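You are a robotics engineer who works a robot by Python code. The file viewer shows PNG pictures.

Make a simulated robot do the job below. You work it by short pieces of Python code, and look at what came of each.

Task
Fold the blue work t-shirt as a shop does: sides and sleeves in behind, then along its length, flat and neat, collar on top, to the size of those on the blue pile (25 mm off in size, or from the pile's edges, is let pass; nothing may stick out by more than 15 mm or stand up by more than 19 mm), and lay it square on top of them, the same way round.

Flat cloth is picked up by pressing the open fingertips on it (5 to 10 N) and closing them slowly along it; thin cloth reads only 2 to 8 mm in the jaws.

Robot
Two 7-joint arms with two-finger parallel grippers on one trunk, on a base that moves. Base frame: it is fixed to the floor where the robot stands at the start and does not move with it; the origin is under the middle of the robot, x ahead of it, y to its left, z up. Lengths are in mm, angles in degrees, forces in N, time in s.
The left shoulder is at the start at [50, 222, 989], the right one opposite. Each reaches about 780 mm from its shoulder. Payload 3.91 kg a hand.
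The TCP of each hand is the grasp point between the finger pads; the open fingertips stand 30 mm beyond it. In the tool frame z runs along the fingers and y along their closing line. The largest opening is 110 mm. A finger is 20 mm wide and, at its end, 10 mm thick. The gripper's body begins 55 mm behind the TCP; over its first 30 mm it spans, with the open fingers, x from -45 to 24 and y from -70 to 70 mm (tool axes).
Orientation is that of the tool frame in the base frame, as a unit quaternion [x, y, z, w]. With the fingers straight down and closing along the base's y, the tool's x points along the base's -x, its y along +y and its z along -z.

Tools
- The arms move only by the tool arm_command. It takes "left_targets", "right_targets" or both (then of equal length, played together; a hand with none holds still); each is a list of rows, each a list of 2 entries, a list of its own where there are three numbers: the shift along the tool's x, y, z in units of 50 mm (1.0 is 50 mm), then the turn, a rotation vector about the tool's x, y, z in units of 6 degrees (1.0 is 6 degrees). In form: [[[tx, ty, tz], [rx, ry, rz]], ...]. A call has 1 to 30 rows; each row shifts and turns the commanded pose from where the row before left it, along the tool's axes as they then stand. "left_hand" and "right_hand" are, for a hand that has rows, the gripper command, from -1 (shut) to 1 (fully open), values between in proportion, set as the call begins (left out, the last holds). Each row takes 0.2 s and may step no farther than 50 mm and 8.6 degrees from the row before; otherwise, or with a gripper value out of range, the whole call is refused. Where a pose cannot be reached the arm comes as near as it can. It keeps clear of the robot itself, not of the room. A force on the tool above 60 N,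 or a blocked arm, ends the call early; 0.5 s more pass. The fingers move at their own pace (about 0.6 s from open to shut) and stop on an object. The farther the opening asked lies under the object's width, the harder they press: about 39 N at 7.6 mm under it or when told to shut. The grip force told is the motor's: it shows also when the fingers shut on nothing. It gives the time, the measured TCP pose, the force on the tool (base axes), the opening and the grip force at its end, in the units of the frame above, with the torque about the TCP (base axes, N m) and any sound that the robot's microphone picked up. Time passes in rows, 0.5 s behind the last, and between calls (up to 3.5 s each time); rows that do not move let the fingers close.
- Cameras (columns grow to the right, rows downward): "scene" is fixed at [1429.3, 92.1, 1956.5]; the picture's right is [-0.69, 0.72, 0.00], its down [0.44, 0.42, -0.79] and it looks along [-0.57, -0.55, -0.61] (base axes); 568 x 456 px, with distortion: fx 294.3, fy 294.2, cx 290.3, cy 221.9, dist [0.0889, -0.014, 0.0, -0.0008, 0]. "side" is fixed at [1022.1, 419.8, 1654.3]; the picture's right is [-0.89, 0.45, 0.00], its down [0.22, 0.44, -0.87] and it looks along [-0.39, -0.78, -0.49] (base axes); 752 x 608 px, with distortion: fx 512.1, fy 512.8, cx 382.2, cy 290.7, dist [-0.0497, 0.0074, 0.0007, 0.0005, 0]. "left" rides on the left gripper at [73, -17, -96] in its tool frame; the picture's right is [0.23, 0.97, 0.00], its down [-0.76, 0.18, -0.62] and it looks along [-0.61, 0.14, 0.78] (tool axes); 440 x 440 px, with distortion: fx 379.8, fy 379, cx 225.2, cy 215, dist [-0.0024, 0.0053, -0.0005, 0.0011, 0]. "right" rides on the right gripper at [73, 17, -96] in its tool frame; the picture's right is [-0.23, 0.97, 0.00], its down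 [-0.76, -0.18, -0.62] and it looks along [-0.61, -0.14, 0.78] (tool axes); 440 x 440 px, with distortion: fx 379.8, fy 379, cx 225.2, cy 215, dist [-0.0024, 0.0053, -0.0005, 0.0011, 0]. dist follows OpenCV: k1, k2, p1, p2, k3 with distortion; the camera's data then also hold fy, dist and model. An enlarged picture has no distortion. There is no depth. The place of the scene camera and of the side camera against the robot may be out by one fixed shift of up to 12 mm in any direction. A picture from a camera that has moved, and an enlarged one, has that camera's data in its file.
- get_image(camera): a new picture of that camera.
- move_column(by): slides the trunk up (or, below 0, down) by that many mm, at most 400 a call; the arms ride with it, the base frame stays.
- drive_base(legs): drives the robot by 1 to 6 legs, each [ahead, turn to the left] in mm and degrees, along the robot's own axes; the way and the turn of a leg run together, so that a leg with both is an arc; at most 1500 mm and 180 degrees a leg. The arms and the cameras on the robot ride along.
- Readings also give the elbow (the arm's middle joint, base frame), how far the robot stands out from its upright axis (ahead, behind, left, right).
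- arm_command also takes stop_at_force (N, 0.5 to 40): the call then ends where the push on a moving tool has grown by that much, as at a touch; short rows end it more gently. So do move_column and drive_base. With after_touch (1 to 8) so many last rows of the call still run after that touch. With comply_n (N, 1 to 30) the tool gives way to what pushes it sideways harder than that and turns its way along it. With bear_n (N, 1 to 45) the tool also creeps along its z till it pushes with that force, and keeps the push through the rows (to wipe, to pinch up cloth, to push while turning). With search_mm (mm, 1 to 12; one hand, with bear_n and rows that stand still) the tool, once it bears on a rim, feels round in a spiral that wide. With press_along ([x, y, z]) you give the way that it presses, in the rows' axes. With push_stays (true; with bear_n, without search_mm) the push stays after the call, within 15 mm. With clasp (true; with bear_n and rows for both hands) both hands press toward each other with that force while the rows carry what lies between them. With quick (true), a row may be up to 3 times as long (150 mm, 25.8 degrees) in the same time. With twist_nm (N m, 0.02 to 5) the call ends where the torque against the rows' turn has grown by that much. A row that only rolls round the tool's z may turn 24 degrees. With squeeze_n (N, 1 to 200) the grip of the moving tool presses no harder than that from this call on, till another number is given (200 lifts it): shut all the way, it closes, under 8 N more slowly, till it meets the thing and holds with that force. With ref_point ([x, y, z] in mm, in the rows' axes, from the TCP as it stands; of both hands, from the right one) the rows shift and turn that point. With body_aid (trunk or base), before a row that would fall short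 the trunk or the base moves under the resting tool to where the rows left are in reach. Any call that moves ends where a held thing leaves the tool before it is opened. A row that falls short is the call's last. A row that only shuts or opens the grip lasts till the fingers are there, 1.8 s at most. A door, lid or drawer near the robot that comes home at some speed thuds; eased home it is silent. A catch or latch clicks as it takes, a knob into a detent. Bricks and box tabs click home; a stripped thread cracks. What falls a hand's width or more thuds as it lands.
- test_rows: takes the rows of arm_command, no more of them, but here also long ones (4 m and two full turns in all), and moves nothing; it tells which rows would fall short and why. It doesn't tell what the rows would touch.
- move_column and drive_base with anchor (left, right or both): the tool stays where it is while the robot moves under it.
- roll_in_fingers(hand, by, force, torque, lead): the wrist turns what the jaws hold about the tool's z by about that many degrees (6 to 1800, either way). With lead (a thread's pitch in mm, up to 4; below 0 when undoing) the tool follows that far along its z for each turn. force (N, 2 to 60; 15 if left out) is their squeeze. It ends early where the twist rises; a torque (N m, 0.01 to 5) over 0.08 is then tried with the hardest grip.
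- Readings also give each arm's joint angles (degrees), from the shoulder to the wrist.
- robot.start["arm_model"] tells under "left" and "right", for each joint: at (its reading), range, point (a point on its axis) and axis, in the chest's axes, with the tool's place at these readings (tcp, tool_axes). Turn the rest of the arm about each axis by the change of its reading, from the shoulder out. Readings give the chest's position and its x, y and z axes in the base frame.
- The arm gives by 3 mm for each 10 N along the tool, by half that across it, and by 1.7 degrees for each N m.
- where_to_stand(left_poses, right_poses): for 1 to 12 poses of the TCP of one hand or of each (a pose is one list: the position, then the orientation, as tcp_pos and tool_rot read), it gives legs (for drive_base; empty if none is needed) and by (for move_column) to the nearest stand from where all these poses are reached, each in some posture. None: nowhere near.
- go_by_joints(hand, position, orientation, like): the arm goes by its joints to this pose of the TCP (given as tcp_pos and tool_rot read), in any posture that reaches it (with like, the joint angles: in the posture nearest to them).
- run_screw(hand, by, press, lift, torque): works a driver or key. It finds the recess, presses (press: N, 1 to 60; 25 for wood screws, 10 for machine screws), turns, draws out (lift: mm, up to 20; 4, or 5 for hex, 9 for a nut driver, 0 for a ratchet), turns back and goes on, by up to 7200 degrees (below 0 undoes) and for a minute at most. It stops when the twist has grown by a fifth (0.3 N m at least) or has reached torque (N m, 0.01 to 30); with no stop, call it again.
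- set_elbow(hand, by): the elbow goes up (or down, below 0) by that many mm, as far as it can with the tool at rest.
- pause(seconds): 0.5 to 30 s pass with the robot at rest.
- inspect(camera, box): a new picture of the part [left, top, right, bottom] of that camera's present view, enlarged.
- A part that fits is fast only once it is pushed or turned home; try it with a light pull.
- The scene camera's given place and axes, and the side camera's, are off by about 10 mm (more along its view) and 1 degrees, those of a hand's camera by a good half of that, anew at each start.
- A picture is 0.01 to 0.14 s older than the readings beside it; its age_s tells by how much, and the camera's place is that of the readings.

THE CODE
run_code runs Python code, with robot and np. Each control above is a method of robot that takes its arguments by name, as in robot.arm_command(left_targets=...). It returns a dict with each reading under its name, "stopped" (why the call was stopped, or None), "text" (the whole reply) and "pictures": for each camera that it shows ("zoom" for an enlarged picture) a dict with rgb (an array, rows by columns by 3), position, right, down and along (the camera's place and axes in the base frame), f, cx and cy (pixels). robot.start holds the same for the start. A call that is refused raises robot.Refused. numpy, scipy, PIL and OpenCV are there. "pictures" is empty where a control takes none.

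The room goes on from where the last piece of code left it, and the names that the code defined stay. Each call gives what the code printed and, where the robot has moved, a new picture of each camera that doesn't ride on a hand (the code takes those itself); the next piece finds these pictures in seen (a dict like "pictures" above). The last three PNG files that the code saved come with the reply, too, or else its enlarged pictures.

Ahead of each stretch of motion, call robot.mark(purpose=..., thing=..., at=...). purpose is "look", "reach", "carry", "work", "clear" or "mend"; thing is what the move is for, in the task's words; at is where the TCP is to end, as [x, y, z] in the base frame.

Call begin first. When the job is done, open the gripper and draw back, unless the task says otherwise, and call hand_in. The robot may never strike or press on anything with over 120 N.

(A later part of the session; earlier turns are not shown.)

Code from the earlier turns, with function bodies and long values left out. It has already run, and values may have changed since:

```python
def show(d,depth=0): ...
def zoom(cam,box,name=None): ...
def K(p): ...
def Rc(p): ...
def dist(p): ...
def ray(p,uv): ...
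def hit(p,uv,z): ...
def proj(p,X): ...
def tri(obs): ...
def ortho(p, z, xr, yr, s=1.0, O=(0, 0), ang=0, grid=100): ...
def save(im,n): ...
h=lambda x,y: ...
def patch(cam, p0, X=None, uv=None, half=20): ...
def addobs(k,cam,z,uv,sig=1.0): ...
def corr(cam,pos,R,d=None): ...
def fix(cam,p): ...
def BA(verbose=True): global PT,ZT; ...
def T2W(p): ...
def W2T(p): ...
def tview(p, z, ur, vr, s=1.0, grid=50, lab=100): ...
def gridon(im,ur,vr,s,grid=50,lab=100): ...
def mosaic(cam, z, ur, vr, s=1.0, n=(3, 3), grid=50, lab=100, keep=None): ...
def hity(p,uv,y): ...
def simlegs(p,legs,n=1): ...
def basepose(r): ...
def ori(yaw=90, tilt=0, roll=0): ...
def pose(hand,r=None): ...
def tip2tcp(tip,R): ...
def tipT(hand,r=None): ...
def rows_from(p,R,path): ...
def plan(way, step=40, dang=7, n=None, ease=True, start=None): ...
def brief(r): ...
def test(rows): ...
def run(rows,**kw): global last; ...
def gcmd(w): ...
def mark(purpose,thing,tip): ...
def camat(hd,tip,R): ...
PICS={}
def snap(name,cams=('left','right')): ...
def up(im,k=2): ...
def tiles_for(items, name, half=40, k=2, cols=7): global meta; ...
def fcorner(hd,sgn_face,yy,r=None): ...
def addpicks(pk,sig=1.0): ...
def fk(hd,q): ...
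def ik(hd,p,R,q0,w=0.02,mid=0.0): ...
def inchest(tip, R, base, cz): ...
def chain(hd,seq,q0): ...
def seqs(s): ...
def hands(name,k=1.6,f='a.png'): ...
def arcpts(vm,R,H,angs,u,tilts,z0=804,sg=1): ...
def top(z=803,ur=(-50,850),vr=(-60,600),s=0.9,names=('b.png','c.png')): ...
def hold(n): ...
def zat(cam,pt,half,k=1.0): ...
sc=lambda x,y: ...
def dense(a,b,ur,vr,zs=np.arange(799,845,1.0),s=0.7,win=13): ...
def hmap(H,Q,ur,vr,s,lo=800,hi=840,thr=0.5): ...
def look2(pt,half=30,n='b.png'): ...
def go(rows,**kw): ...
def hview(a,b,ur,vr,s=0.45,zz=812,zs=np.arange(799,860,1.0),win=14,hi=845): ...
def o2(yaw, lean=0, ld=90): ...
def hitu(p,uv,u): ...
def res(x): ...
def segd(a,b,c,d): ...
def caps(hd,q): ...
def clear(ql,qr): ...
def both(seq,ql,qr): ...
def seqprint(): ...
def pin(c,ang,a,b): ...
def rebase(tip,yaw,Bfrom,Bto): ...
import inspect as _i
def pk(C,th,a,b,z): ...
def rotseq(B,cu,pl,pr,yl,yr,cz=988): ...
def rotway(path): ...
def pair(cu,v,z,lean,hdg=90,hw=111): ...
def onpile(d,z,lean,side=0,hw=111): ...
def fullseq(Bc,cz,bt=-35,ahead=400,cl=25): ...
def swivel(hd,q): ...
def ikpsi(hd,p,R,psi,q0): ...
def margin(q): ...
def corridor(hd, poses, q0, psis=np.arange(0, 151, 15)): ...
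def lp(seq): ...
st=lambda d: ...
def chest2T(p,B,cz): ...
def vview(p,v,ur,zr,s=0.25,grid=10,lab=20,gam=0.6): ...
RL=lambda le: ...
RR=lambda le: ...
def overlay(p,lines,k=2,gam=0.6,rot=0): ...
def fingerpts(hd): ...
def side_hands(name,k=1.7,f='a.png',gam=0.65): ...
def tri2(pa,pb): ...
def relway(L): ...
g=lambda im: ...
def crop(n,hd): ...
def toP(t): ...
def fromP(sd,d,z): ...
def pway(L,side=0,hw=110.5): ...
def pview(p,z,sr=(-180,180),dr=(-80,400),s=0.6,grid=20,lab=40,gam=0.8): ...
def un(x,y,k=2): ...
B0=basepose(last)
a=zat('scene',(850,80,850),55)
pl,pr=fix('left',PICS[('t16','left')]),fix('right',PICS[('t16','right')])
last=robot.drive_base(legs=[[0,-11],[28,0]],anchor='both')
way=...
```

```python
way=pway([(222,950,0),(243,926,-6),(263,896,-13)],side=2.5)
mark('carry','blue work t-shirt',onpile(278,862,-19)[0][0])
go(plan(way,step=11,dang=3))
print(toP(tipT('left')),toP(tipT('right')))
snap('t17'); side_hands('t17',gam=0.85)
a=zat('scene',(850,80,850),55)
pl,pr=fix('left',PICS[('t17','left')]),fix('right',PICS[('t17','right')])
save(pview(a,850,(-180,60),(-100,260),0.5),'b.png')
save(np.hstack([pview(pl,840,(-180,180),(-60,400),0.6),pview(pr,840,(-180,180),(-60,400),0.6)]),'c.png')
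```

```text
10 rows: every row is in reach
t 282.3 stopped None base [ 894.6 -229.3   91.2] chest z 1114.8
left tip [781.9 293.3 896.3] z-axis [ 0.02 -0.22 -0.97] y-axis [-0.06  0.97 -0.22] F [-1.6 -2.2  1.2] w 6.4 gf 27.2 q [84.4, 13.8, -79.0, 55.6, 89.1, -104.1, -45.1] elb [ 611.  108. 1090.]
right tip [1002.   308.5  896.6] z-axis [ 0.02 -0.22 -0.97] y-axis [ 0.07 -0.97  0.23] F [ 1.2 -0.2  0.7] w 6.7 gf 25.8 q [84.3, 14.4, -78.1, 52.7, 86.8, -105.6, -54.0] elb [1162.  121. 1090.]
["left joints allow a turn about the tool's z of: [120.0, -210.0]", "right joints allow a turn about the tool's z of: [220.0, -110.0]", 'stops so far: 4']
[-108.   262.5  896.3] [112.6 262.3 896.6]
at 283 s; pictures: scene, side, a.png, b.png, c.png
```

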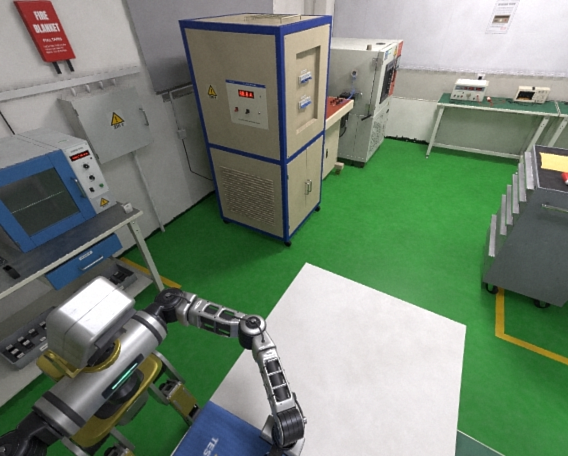

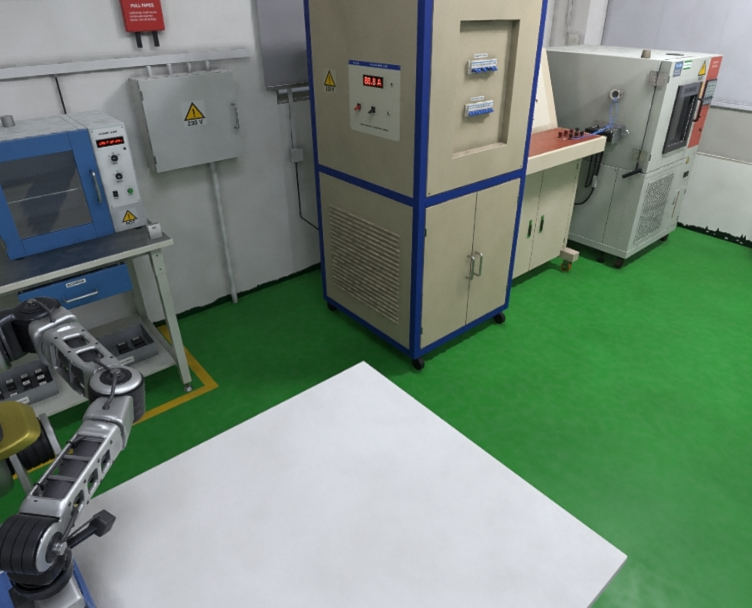

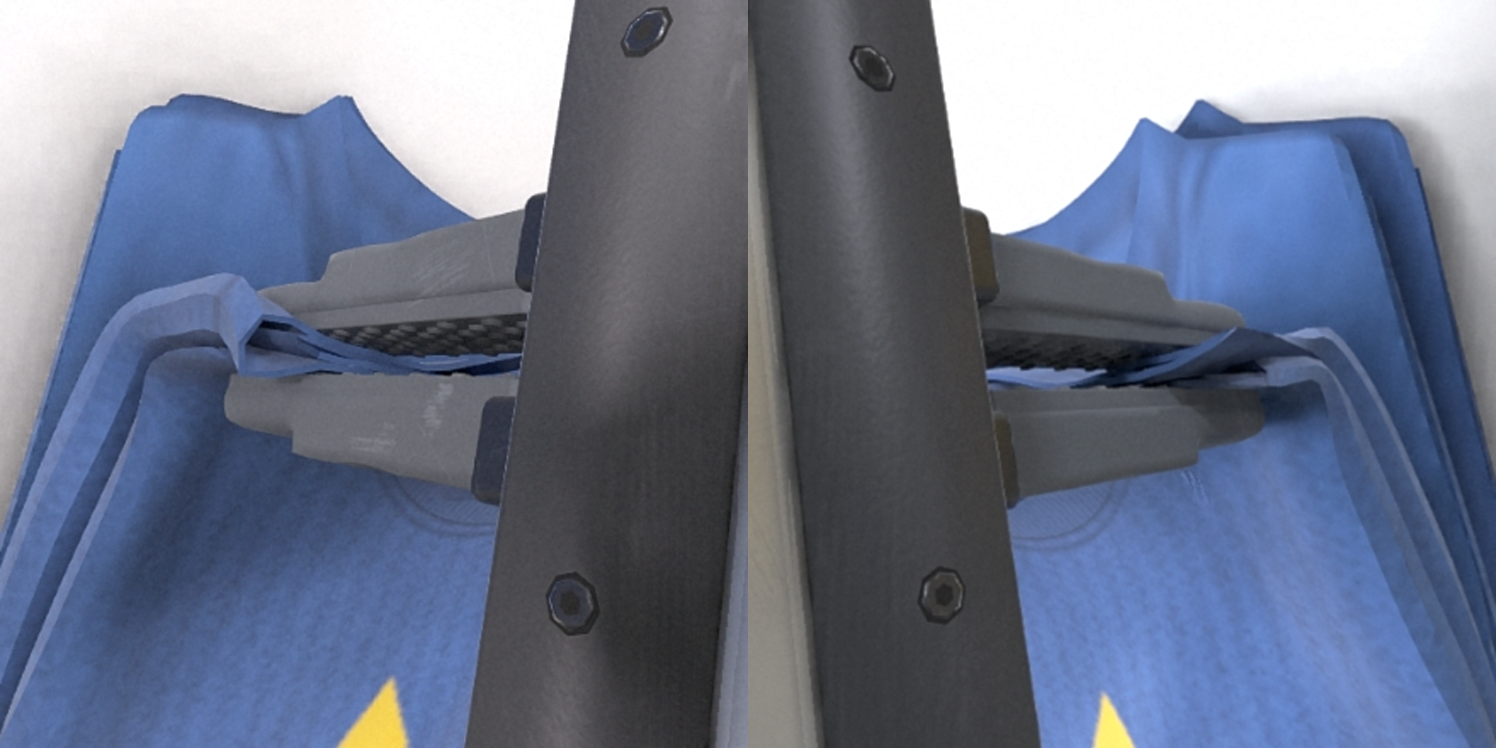

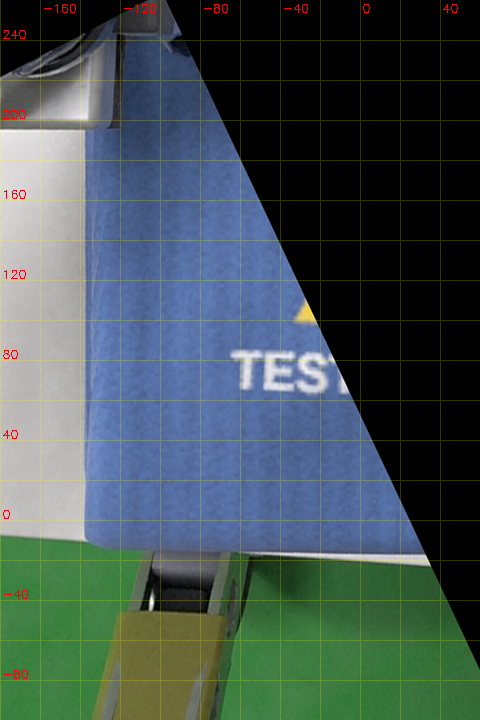

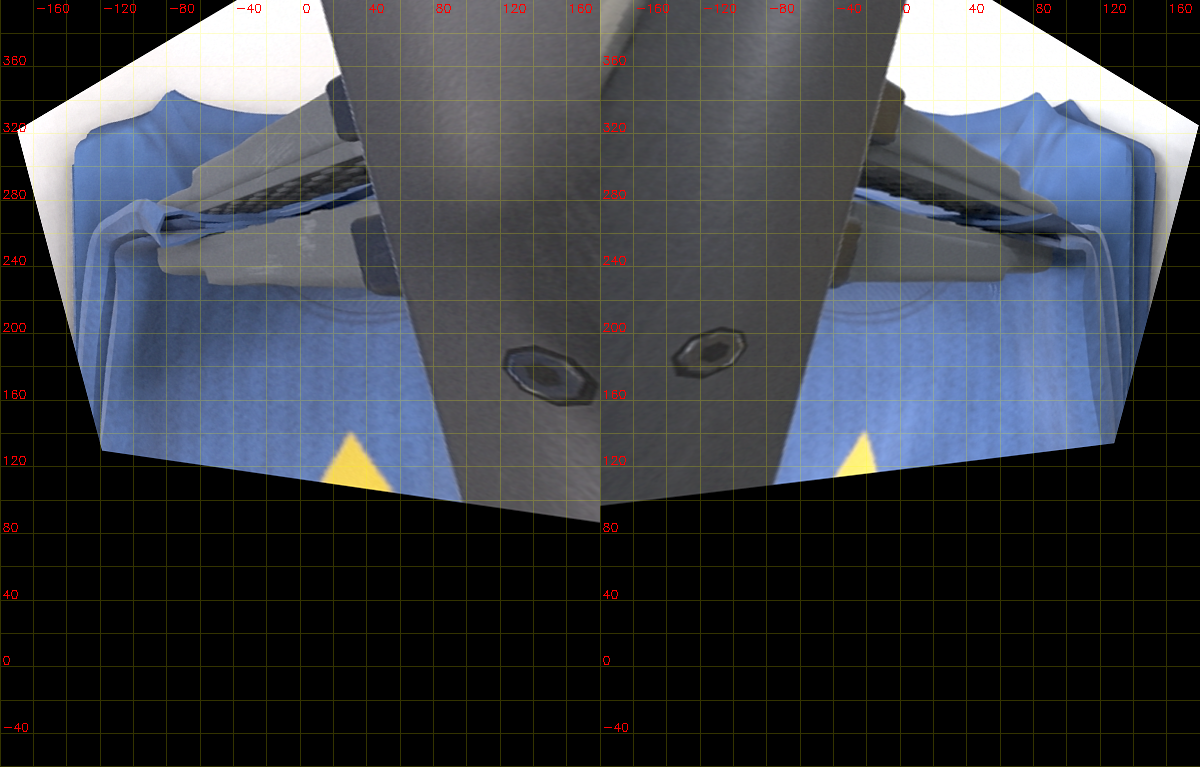

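```python
way=pway([(273,877,-17),(280,861,-19)],side=3.5)
go(plan(way,step=7,dang=2.5))
print(toP(tipT('left')),toP(tipT('right')))
snap('t18'); side_hands('t18',gam=0.85)
a=zat('scene',(850,80,850),55)
pl,pr=fix('left',PICS[('t18','left')]),fix('right',PICS[('t18','right')])
save(pview(a,850,(-180,60),(-100,260),0.5),'b.png')
save(np.hstack([pview(pl,840,(-180,180),(100,400),0.5),pview(pr,840,(-180,180),(100,400),0.5)]),'c.png')
```

```text
7 rows: every row is in reach
t 285.1 stopped None base [ 894.6 -229.3   91.2] chest z 1114.8
left tip [781.6 311.7 860.1] z-axis [ 0.02 -0.33 -0.95] y-axis [-0.07  0.94 -0.33] F [-0.7 -4.4  3. ] w 6.7 gf 27.3 q [83.0, 1.2, -80.6, 27.3, 87.9, -104.8, -60.3] elb [ 676.  113. 1082.]
right tip [1002.2  326.5  860.8] z-axis [ 0.02 -0.32 -0.95] y-axis [ 0.07 -0.94  0.32] F [ 0.4 -0.3  1.5] w 6.7 gf 26.5 q [83.7, -0.3, -80.3, 20.3, 84.6, -105.4, -71.5] elb [1086.  124. 1086.]
["left joints allow a turn about the tool's z of: [110.0, -230.0]", "right joints allow a turn about the tool's z of: [240.0, -100.0]", 'stops so far: 4']
[-107.1  280.8  860.1] [114.  280.3 860.8]
at 285 s; pictures: scene, side, a.png, b.png, c.png
```

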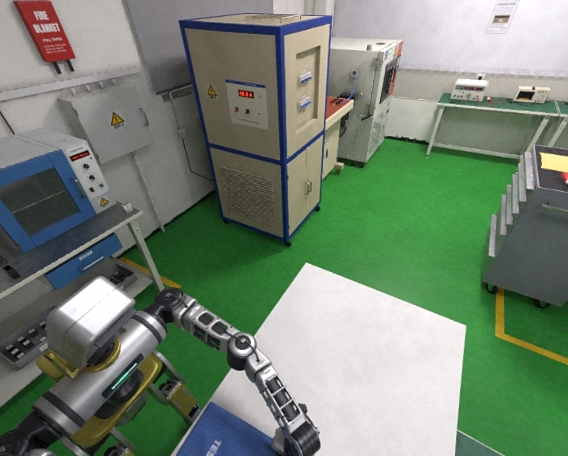

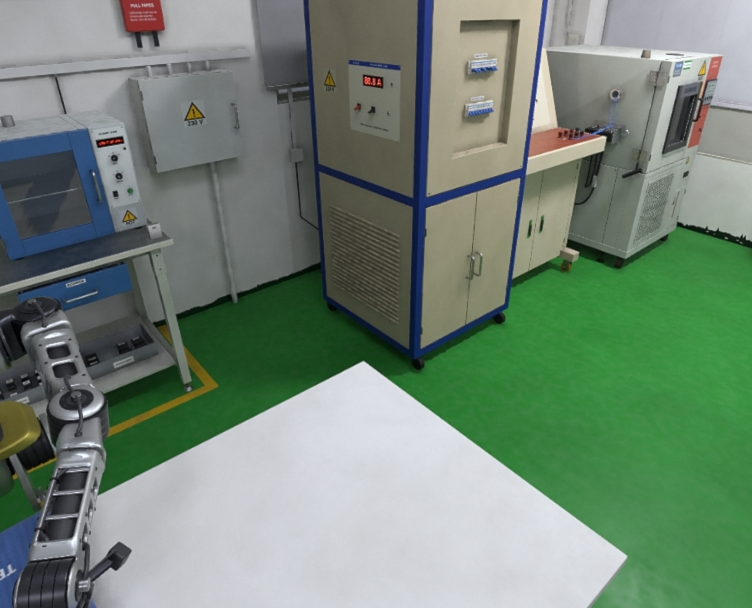

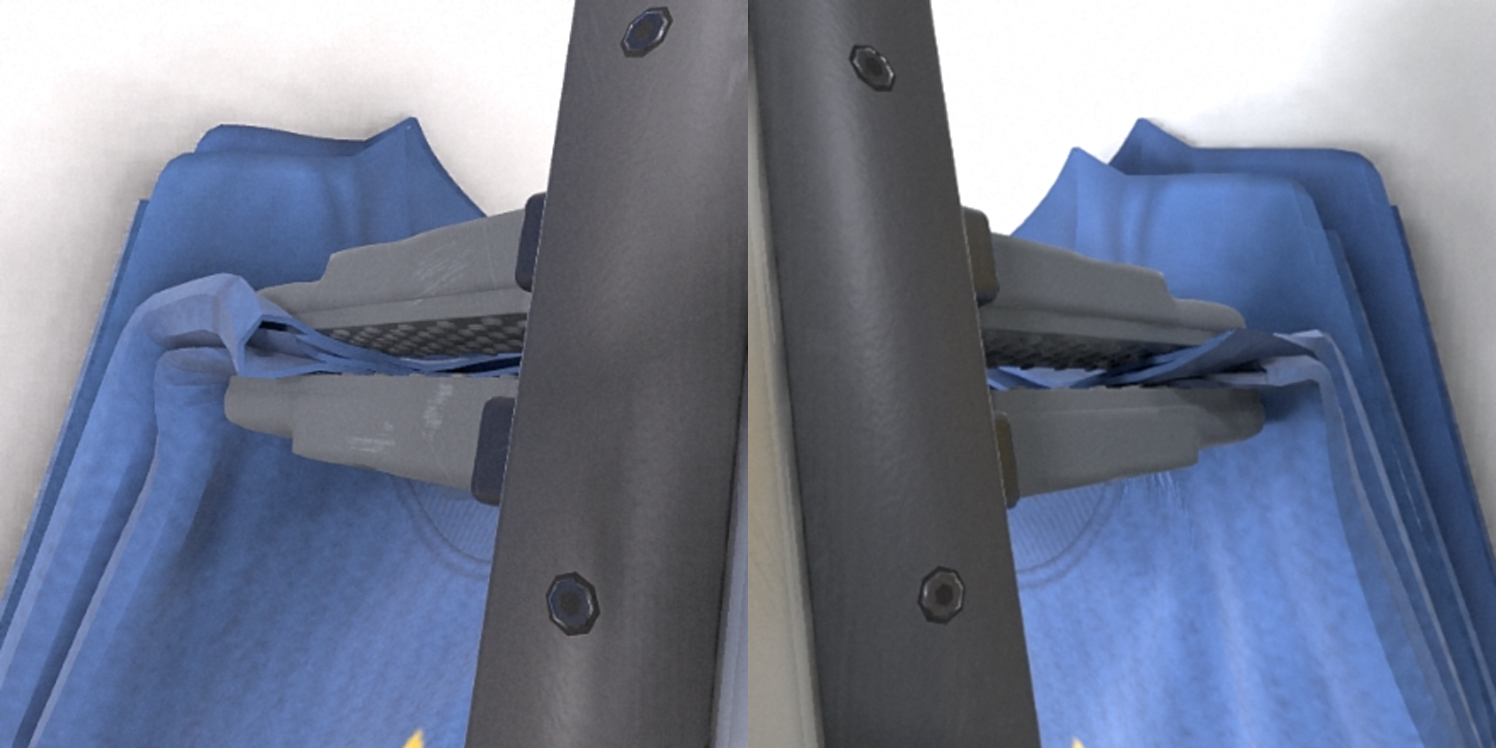

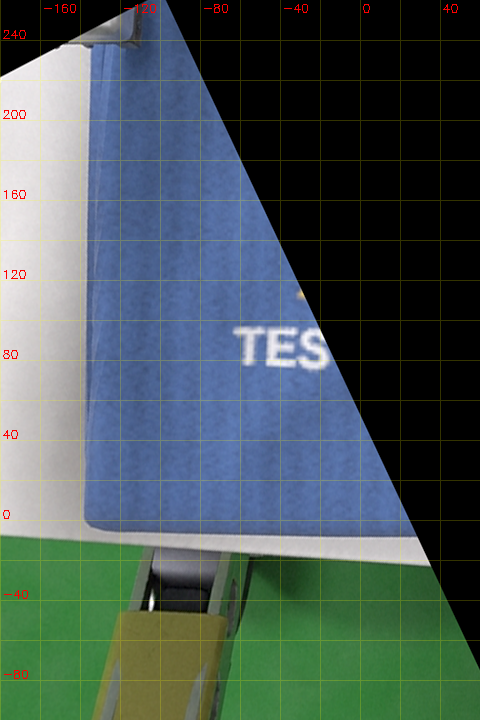

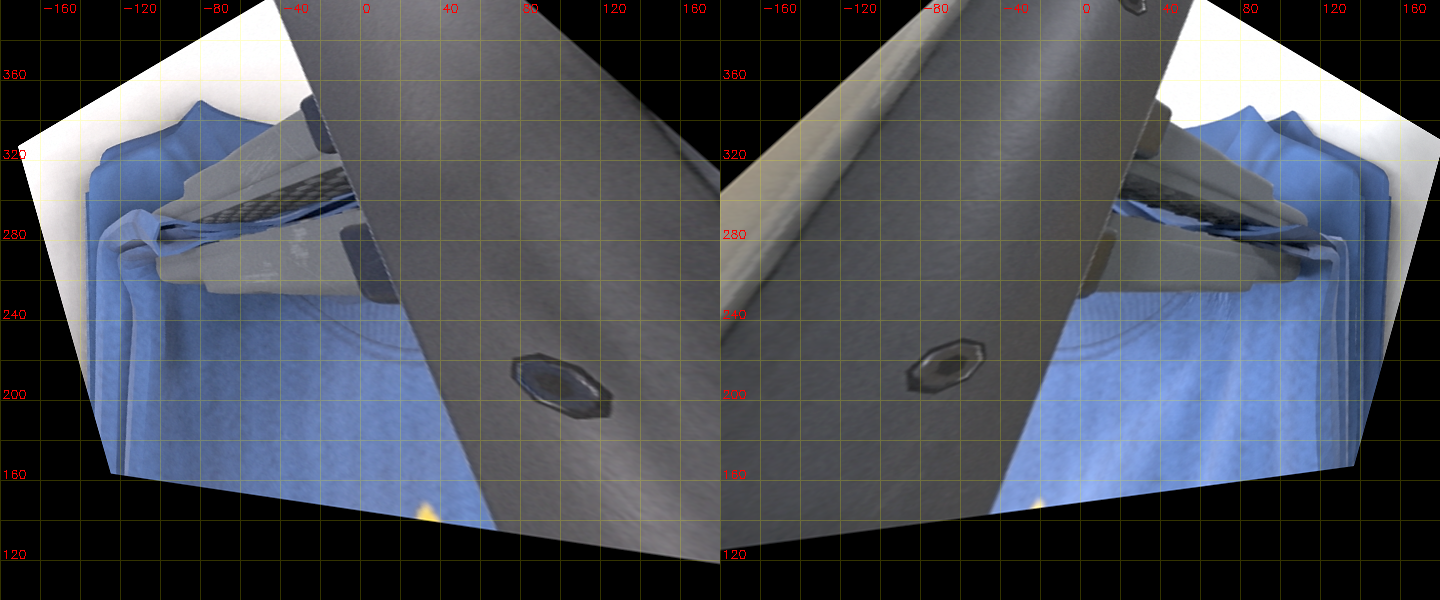

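```python
way=pway([(297,858.5,-14),(322,857.5,-7),(343,858.5,0),(350,872,3)],side=3.5)
rows=plan(way,step=7,dang=2.5); rows={h:hold(2)+r for h,r in rows.items()}
mark('clear','blue work t-shirt',way['left'][-1][0])
go(rows,left_hand=gcmd(28),right_hand=gcmd(28),squeeze_n=200)
snap('t19')
go(plan(pway([(345,900,4),(335,930,4)],side=3.5),step=15),left_hand=gcmd(100),right_hand=gcmd(100))
snap('t20'); side_hands('t20',gam=0.85)
a=zat('scene',(850,80,850),55)
pl,pr=fix('left',PICS[('t20','left')]),fix('right',PICS[('t20','right')])
save(pview(a,850,(-180,60),(-100,260),0.5),'b.png')
save(np.hstack([pview(pl,850,(-180,180),(150,420),0.5),pview(pr,850,(-180,180),(150,420),0.5)]),'c.png')
```

```text
15 rows: every row is in reach
t 289.1 stopped None base [ 894.6 -229.3   91.2] chest z 1114.9
left tip [776.7 380.6 871.6] z-axis [-0.    0.05 -1.  ] y-axis [-0.07  1.    0.05] F [ 0.2 -2.  -1.6] w 27.8 gf 0.0 q [85.4, 7.6, -83.9, 40.9, 81.2, -87.6, -54.3] elb [ 643.  114. 1093.]
right tip [997.7 396.1 871.7] z-axis [-0.    0.05 -1.  ] y-axis [ 0.07 -1.   -0.05] F [ 0.2 -0.6 -0.2] w 27.8 gf 0.2 q [84.4, 7.1, -79.7, 36.1, 77.6, -88.5, -64.2] elb [1124.  125. 1089.]
["left joints allow a turn about the tool's z of: [110.0, -230.0]", "right joints allow a turn about the tool's z of: [240.0, -100.0]", 'stops so far: 4']
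5 rows: every row is in reach
t 290.5 stopped None base [ 894.6 -229.3   91.2] chest z 1114.4
left tip [777.7 365.7 929.9] z-axis [-0.01  0.06 -1.  ] y-axis [-0.07  1.    0.06] F [ 0.3 -0.4 -0.7] w 99.8 gf 0.0 q [90.1, 11.4, -81.4, 50.1, 82.1, -94.1, -49.2] elb [ 623.  111. 1118.]
right tip [998.5 381.5 929.9] z-axis [-0.01  0.06 -1.  ] y-axis [ 0.07 -1.   -0.07] F [ 0.3  0.4 -0.6] w 99.8 gf 0.0 q [89.7, 12.5, -80.0, 47.4, 81.3, -93.8, -58.3] elb [1152.  123. 1116.]
["left joints allow a turn about the tool's z of: [120.0, -220.0]", "right joints allow a turn about the tool's z of: [230.0, -110.0]", 'stops so far: 4']
at 290 s; pictures: scene, side, a.png, b.png, c.png
```

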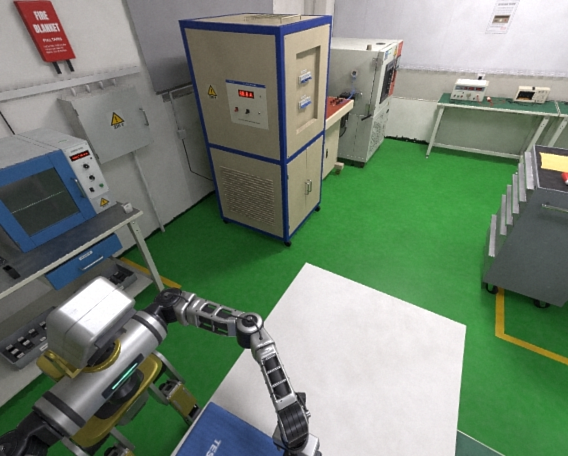

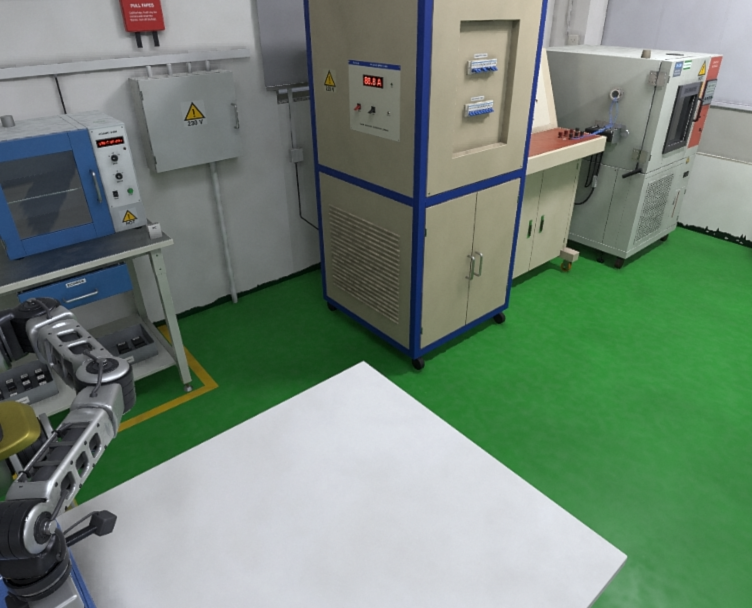

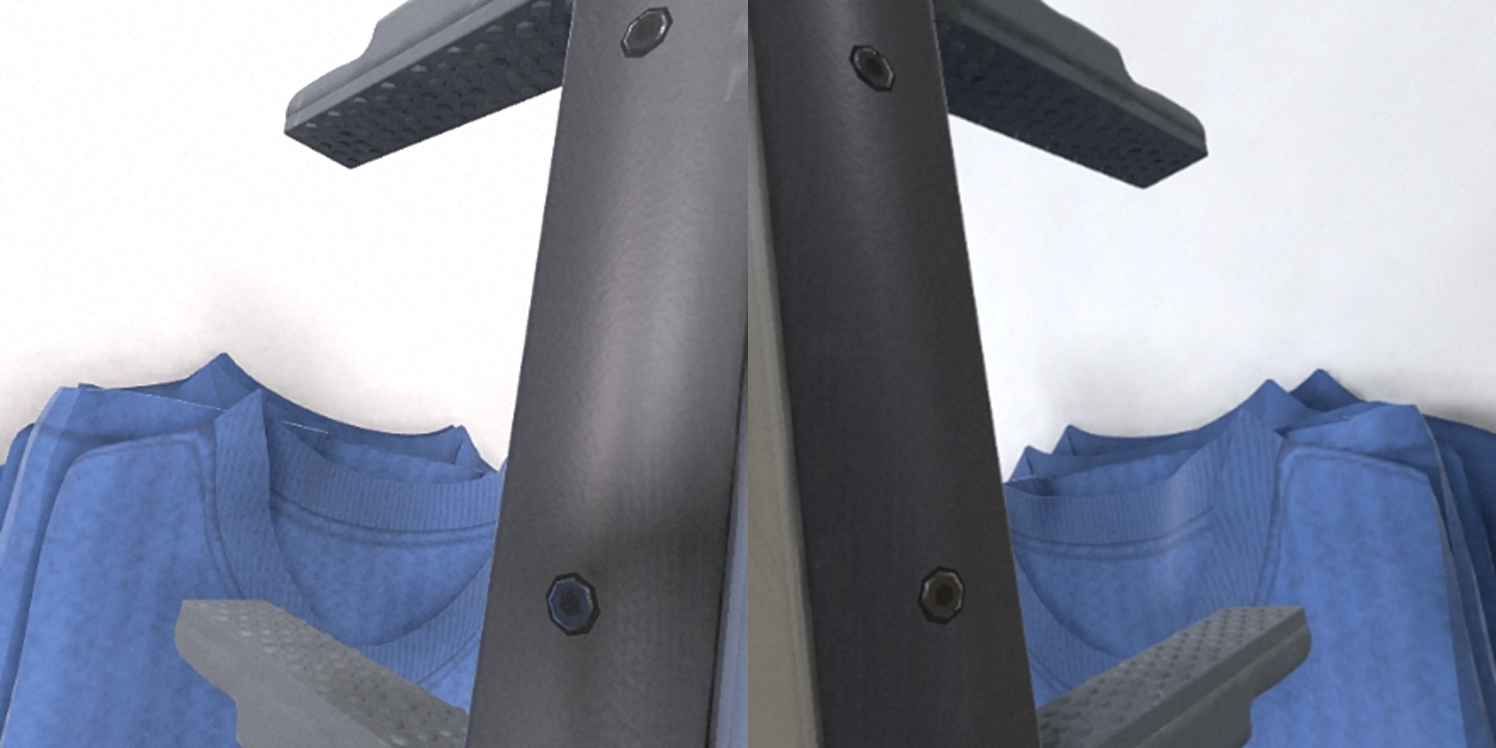

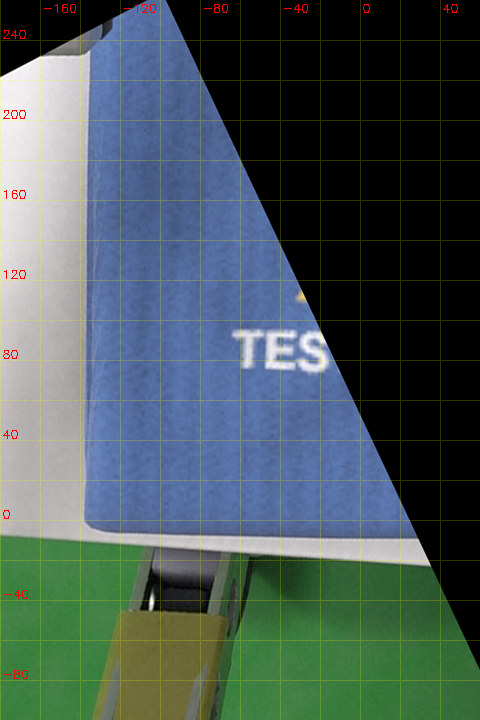

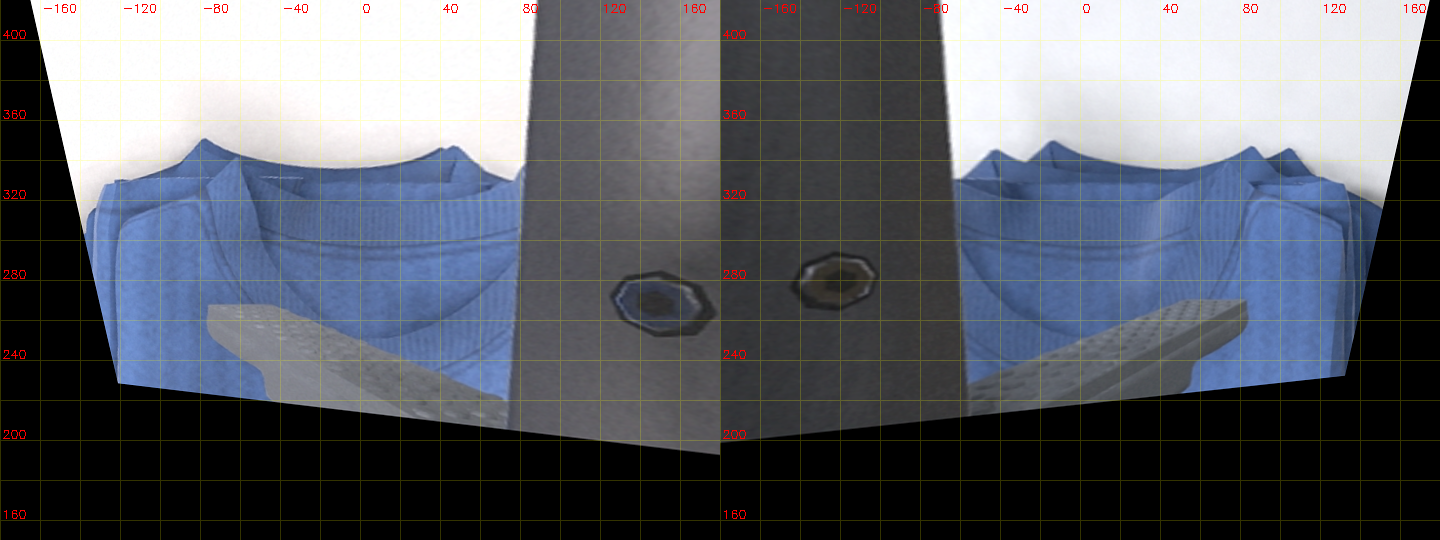

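```python
za=robot.inspect(camera='left',box=[0,140,260,400])['pictures']['zoom']
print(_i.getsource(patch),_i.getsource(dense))
zl_=zat('left',fromP(-85,305,850),90); zr_=zat('right',fromP(85,305,850),90)
save(np.hstack([pview(zl_,850,(-160,20),(250,370),0.25,10,20),pview(zr_,850,(-20,160),(250,370),0.25,10,20)]),'a.png')
a,b=look2((810,110,850),half=36,n='b.png')
save(hview(a,b,(745,905),(10,230),s=0.4,zz=852,zs=np.arange(825,890,1.0),hi=880),'c.png')
```

```text
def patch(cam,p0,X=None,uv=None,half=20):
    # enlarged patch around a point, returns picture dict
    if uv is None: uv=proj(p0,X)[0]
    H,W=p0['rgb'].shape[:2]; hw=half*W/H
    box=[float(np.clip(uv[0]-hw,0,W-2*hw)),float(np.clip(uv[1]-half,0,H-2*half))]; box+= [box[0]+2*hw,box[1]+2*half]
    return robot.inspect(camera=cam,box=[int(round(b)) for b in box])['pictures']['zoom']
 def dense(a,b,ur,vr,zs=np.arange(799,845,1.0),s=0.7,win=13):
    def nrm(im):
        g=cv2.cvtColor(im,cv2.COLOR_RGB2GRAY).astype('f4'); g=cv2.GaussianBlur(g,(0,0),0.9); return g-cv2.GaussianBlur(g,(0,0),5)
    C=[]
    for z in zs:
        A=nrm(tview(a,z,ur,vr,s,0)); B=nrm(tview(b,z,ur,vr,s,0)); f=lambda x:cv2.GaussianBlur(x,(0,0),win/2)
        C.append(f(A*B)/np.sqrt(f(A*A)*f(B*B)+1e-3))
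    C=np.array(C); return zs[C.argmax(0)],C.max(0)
at 290 s; pictures: a.png, b.png, c.png
```

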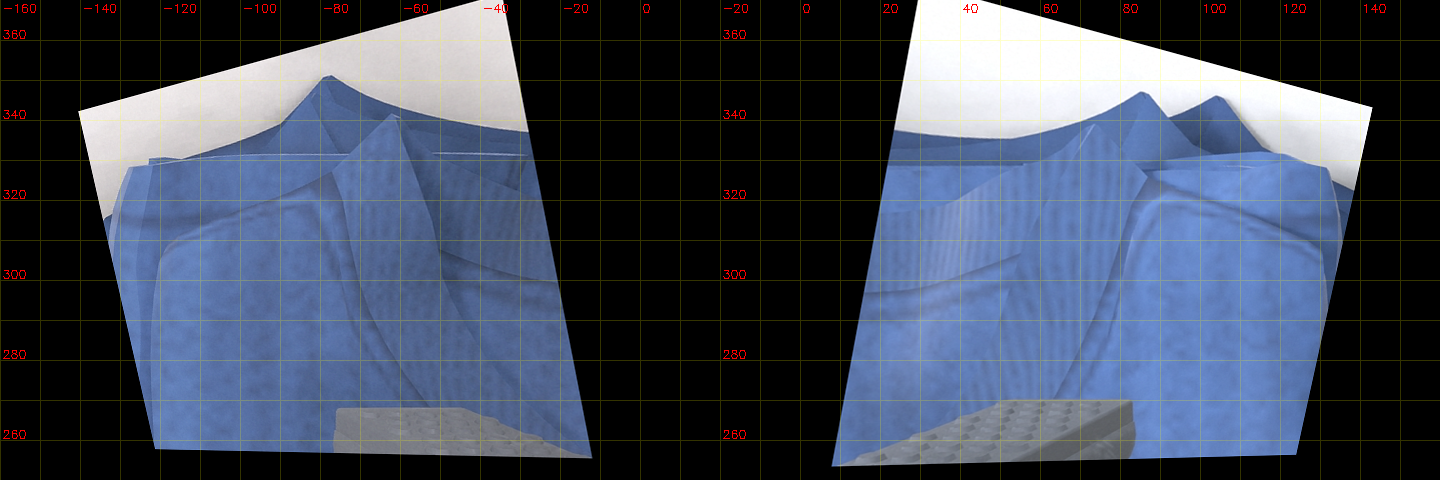

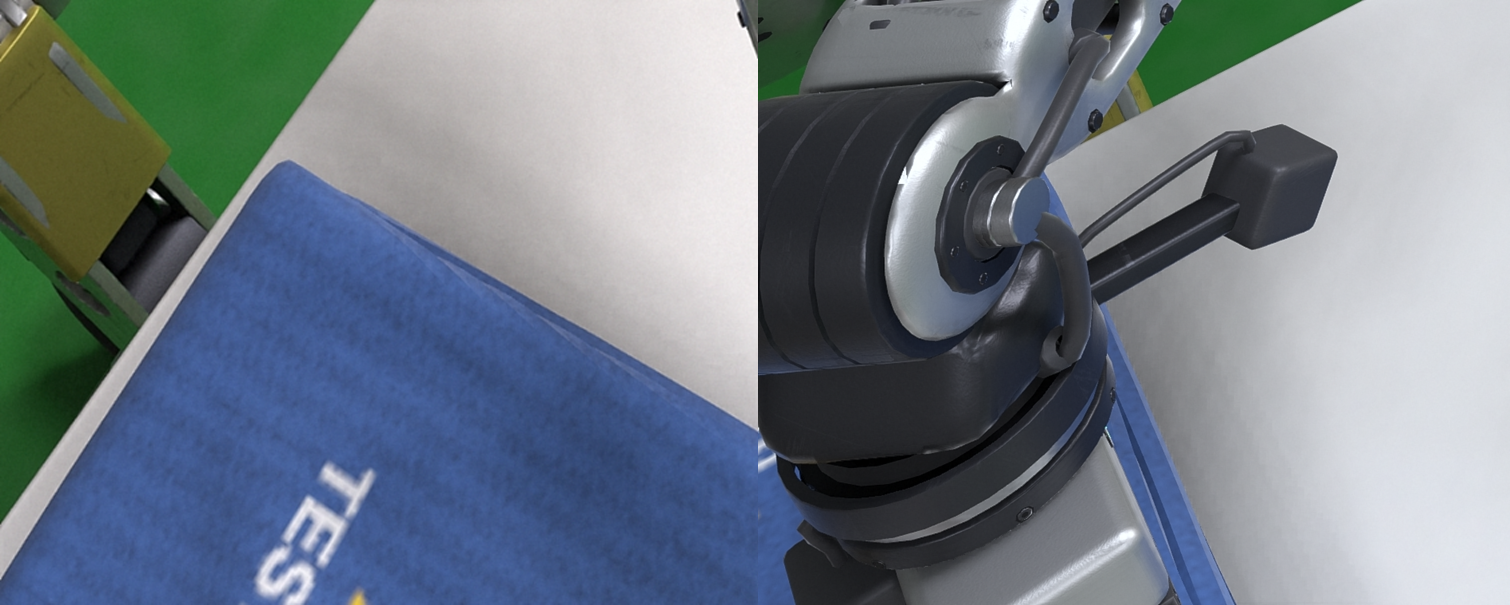

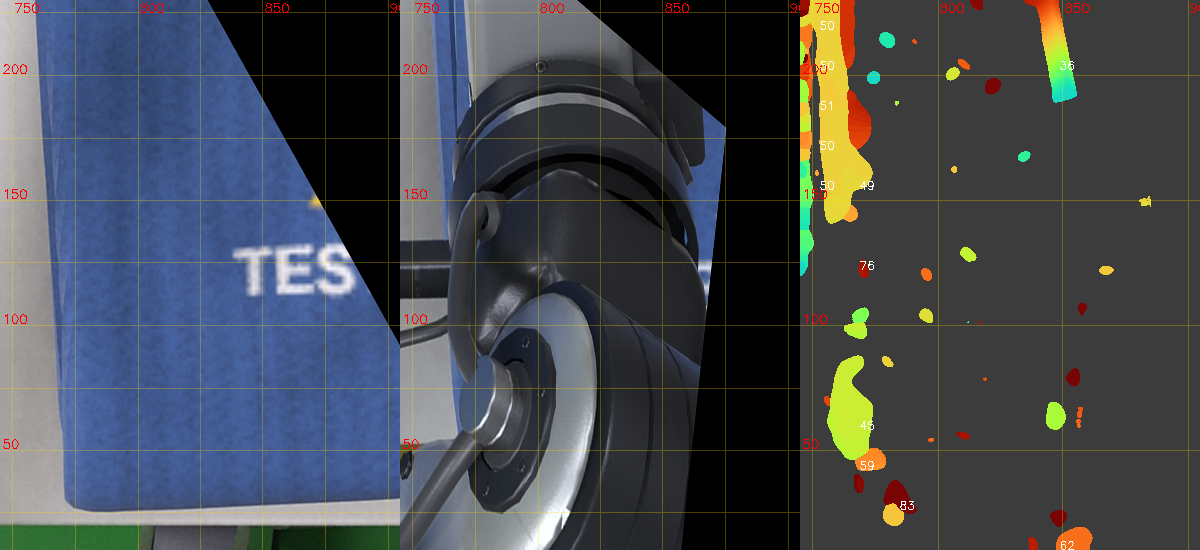

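```python
way=pway([(300,895,4),(281,872,3),(279,862,3)],side=3,hw=101)
mark('reach','blue work t-shirt',way['left'][-1][0])
go(plan(way,step=14),left_hand=gcmd(13),right_hand=gcmd(13))
run({'left':hold(6),'right':hold(6)},bear_n=4.5)
print(toP(tipT('left')),toP(tipT('right')))
def endview(name,f='c.png',z=850):
    zl_=zat('left',fromP(-105,305,850),130); zr_=zat('right',fromP(105,305,850),130); PICS[(name+'z','left')]=zl_; PICS[(name+'z','right')]=zr_
    save(np.hstack([pview(zl_,z,(-160,20),(240,380),0.25,10,20),pview(zr_,z,(-20,160),(240,380),0.25,10,20)]),f)
snap('t21'); side_hands('t21',gam=0.85); endview('t21')
```

```text
8 rows: every row is in reach
t 292.6 stopped None base [ 894.6 -229.2   91.2] chest z 1114.3
left tip [790.3 310.6 862.3] z-axis [-0.01  0.06 -1.  ] y-axis [-0.07  1.    0.06] F [-1.6 -2.6  2.6] w 13.0 gf 0.0 q [83.4, 19.7, -85.6, 72.2, 80.5, -88.4, -35.2] elb [ 581.  100. 1083.]
right tip [992.3 324.8 862. ] z-axis [ 0.    0.06 -1.  ] y-axis [ 0.07 -1.   -0.06] F [-0.1  1.3  1. ] w 13.0 gf 0.1 q [82.1, 21.8, -82.9, 70.7, 79.2, -89.4, -44.2] elb [1199.  112. 1078.]
["left joints allow a turn about the tool's z of: [130.0, -210.0]", "right joints allow a turn about the tool's z of: [220.0, -120.0]", 'stops so far: 4']
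t 294.2 stopped None base [ 894.6 -229.2   91.2] chest z 1114.3
left tip [790.8 310.9 859.6] z-axis [-0.01  0.06 -1.  ] y-axis [-0.07  1.    0.06] F [-0.4 -1.7  2.4] w 13.0 gf 0.0 q [83.1, 19.6, -85.6, 72.1, 80.2, -88.1, -35.3] elb [ 581.  100. 1082.]
right tip [992.5 324.9 855.4] z-axis [ 0.    0.05 -1.  ] y-axis [ 0.07 -1.   -0.05] F [0.2 1.1 0.9] w 13.0 gf 0.1 q [81.4, 21.7, -83.1, 70.4, 78.8, -88.8, -44.3] elb [1199.  112. 1074.]
["left joints allow a turn about the tool's z of: [130.0, -210.0]", "right joints allow a turn about the tool's z of: [220.0, -120.0]", 'stops so far: 4']
[-98.  279.4 859.6] [104.3 279.3 855.4]
at 294 s; pictures: scene, side, a.png, c.png
```

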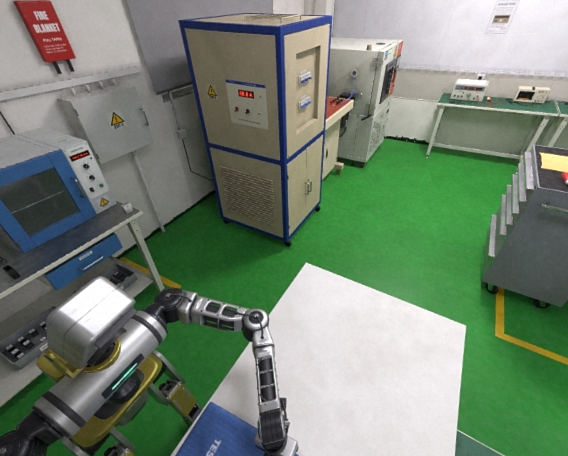

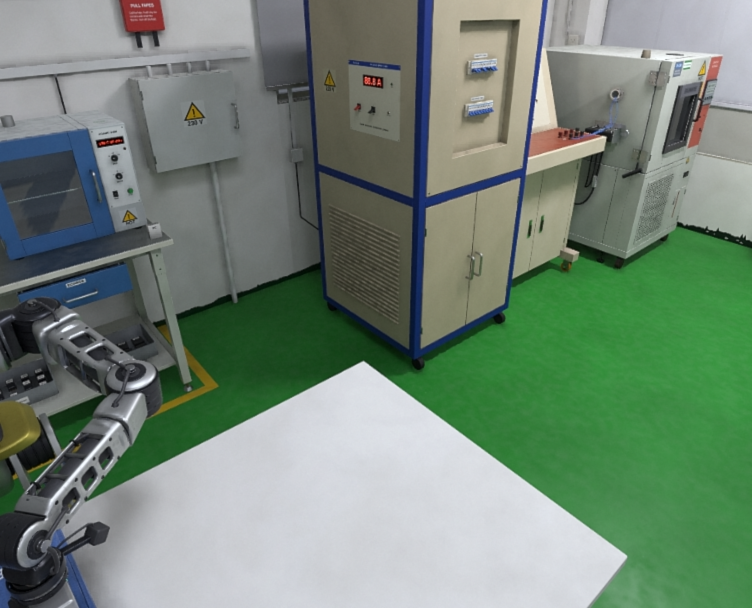

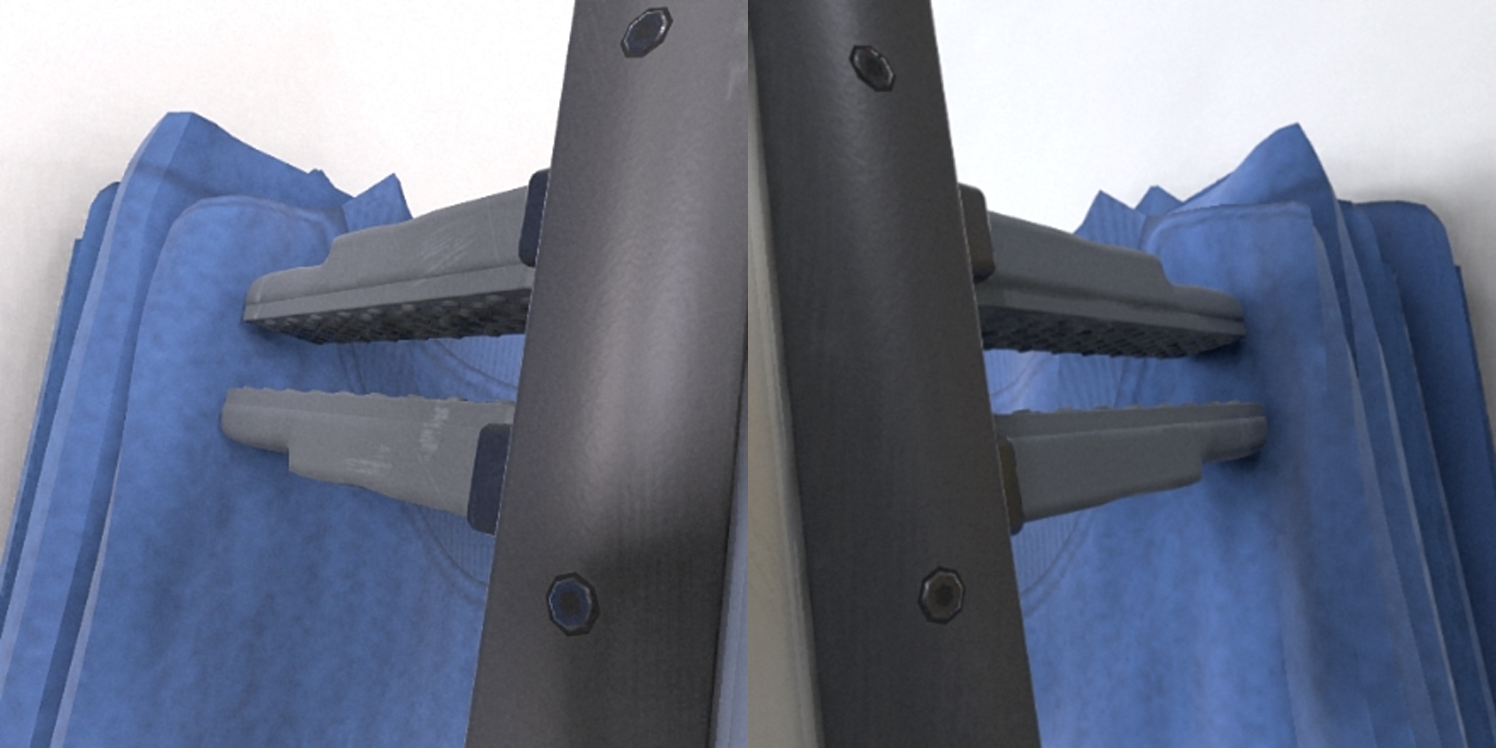

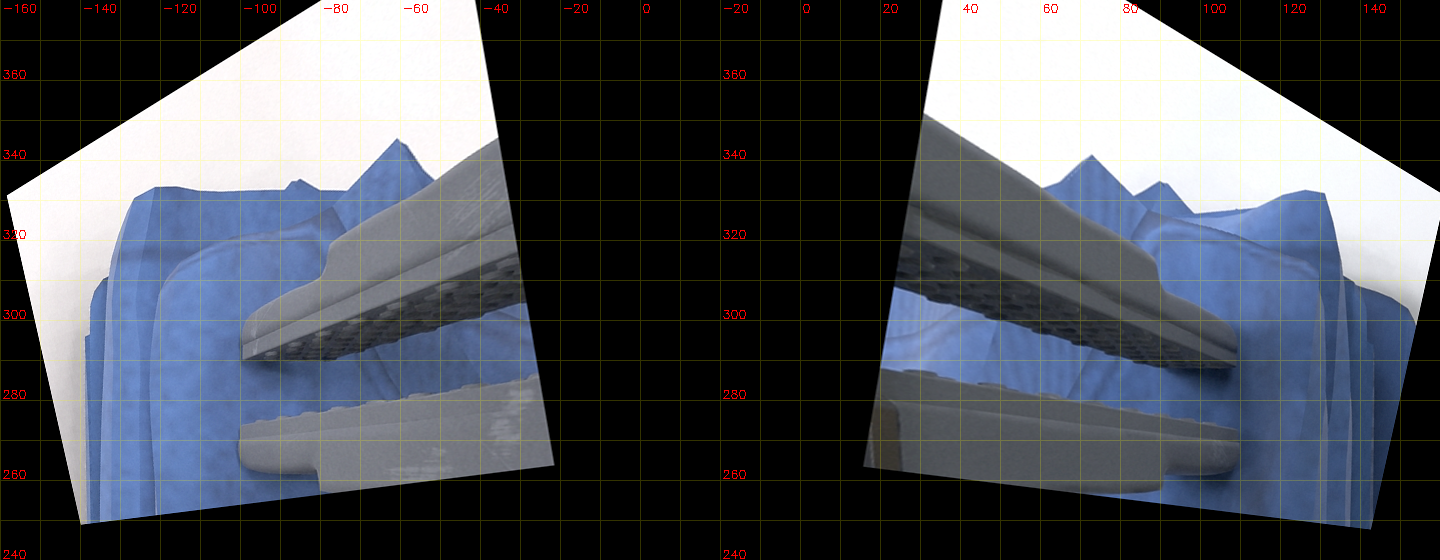

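```python
tl,tr=tipT('left'),tipT('right')
rows=plan({'left':[((tl[0],tl[1],852),pose('left')[1])],'right':[((tr[0],tr[1],851.5),pose('right')[1])]},n=3,ease=False)
rows={h:r+hold(6) for h,r in rows.items()}
mark('work','blue work t-shirt',fromP(-98,294,848))
run(rows,bear_n=5)
print(toP(tipT('left')),toP(tipT('right')))
snap('t22'); side_hands('t22',gam=0.85); endview('t22')
```

```text
t 296.2 stopped None base [ 894.6 -229.3   91.2] chest z 1114.4
left tip [790.1 310.9 850.3] z-axis [-0.01  0.06 -1.  ] y-axis [-0.07  1.    0.06] F [ 1.2 -0.5  4.1] w 13.0 gf 0.1 q [82.2, 19.6, -85.9, 71.7, 79.6, -87.2, -35.5] elb [ 582.   99. 1077.]
right tip [992.3 325.  848.8] z-axis [ 0.    0.06 -1.  ] y-axis [ 0.07 -1.   -0.06] F [0.5 1.3 4.7] w 13.0 gf 0.0 q [80.7, 21.5, -83.3, 70.1, 78.3, -88.1, -44.4] elb [1198.  111. 1071.]
["left joints allow a turn about the tool's z of: [130.0, -210.0]", "right joints allow a turn about the tool's z of: [220.0, -120.0]", 'stops so far: 4']
[-98.7 279.5 850.3] [104.  279.4 848.8]
at 296 s; pictures: scene, side, a.png, c.png
```

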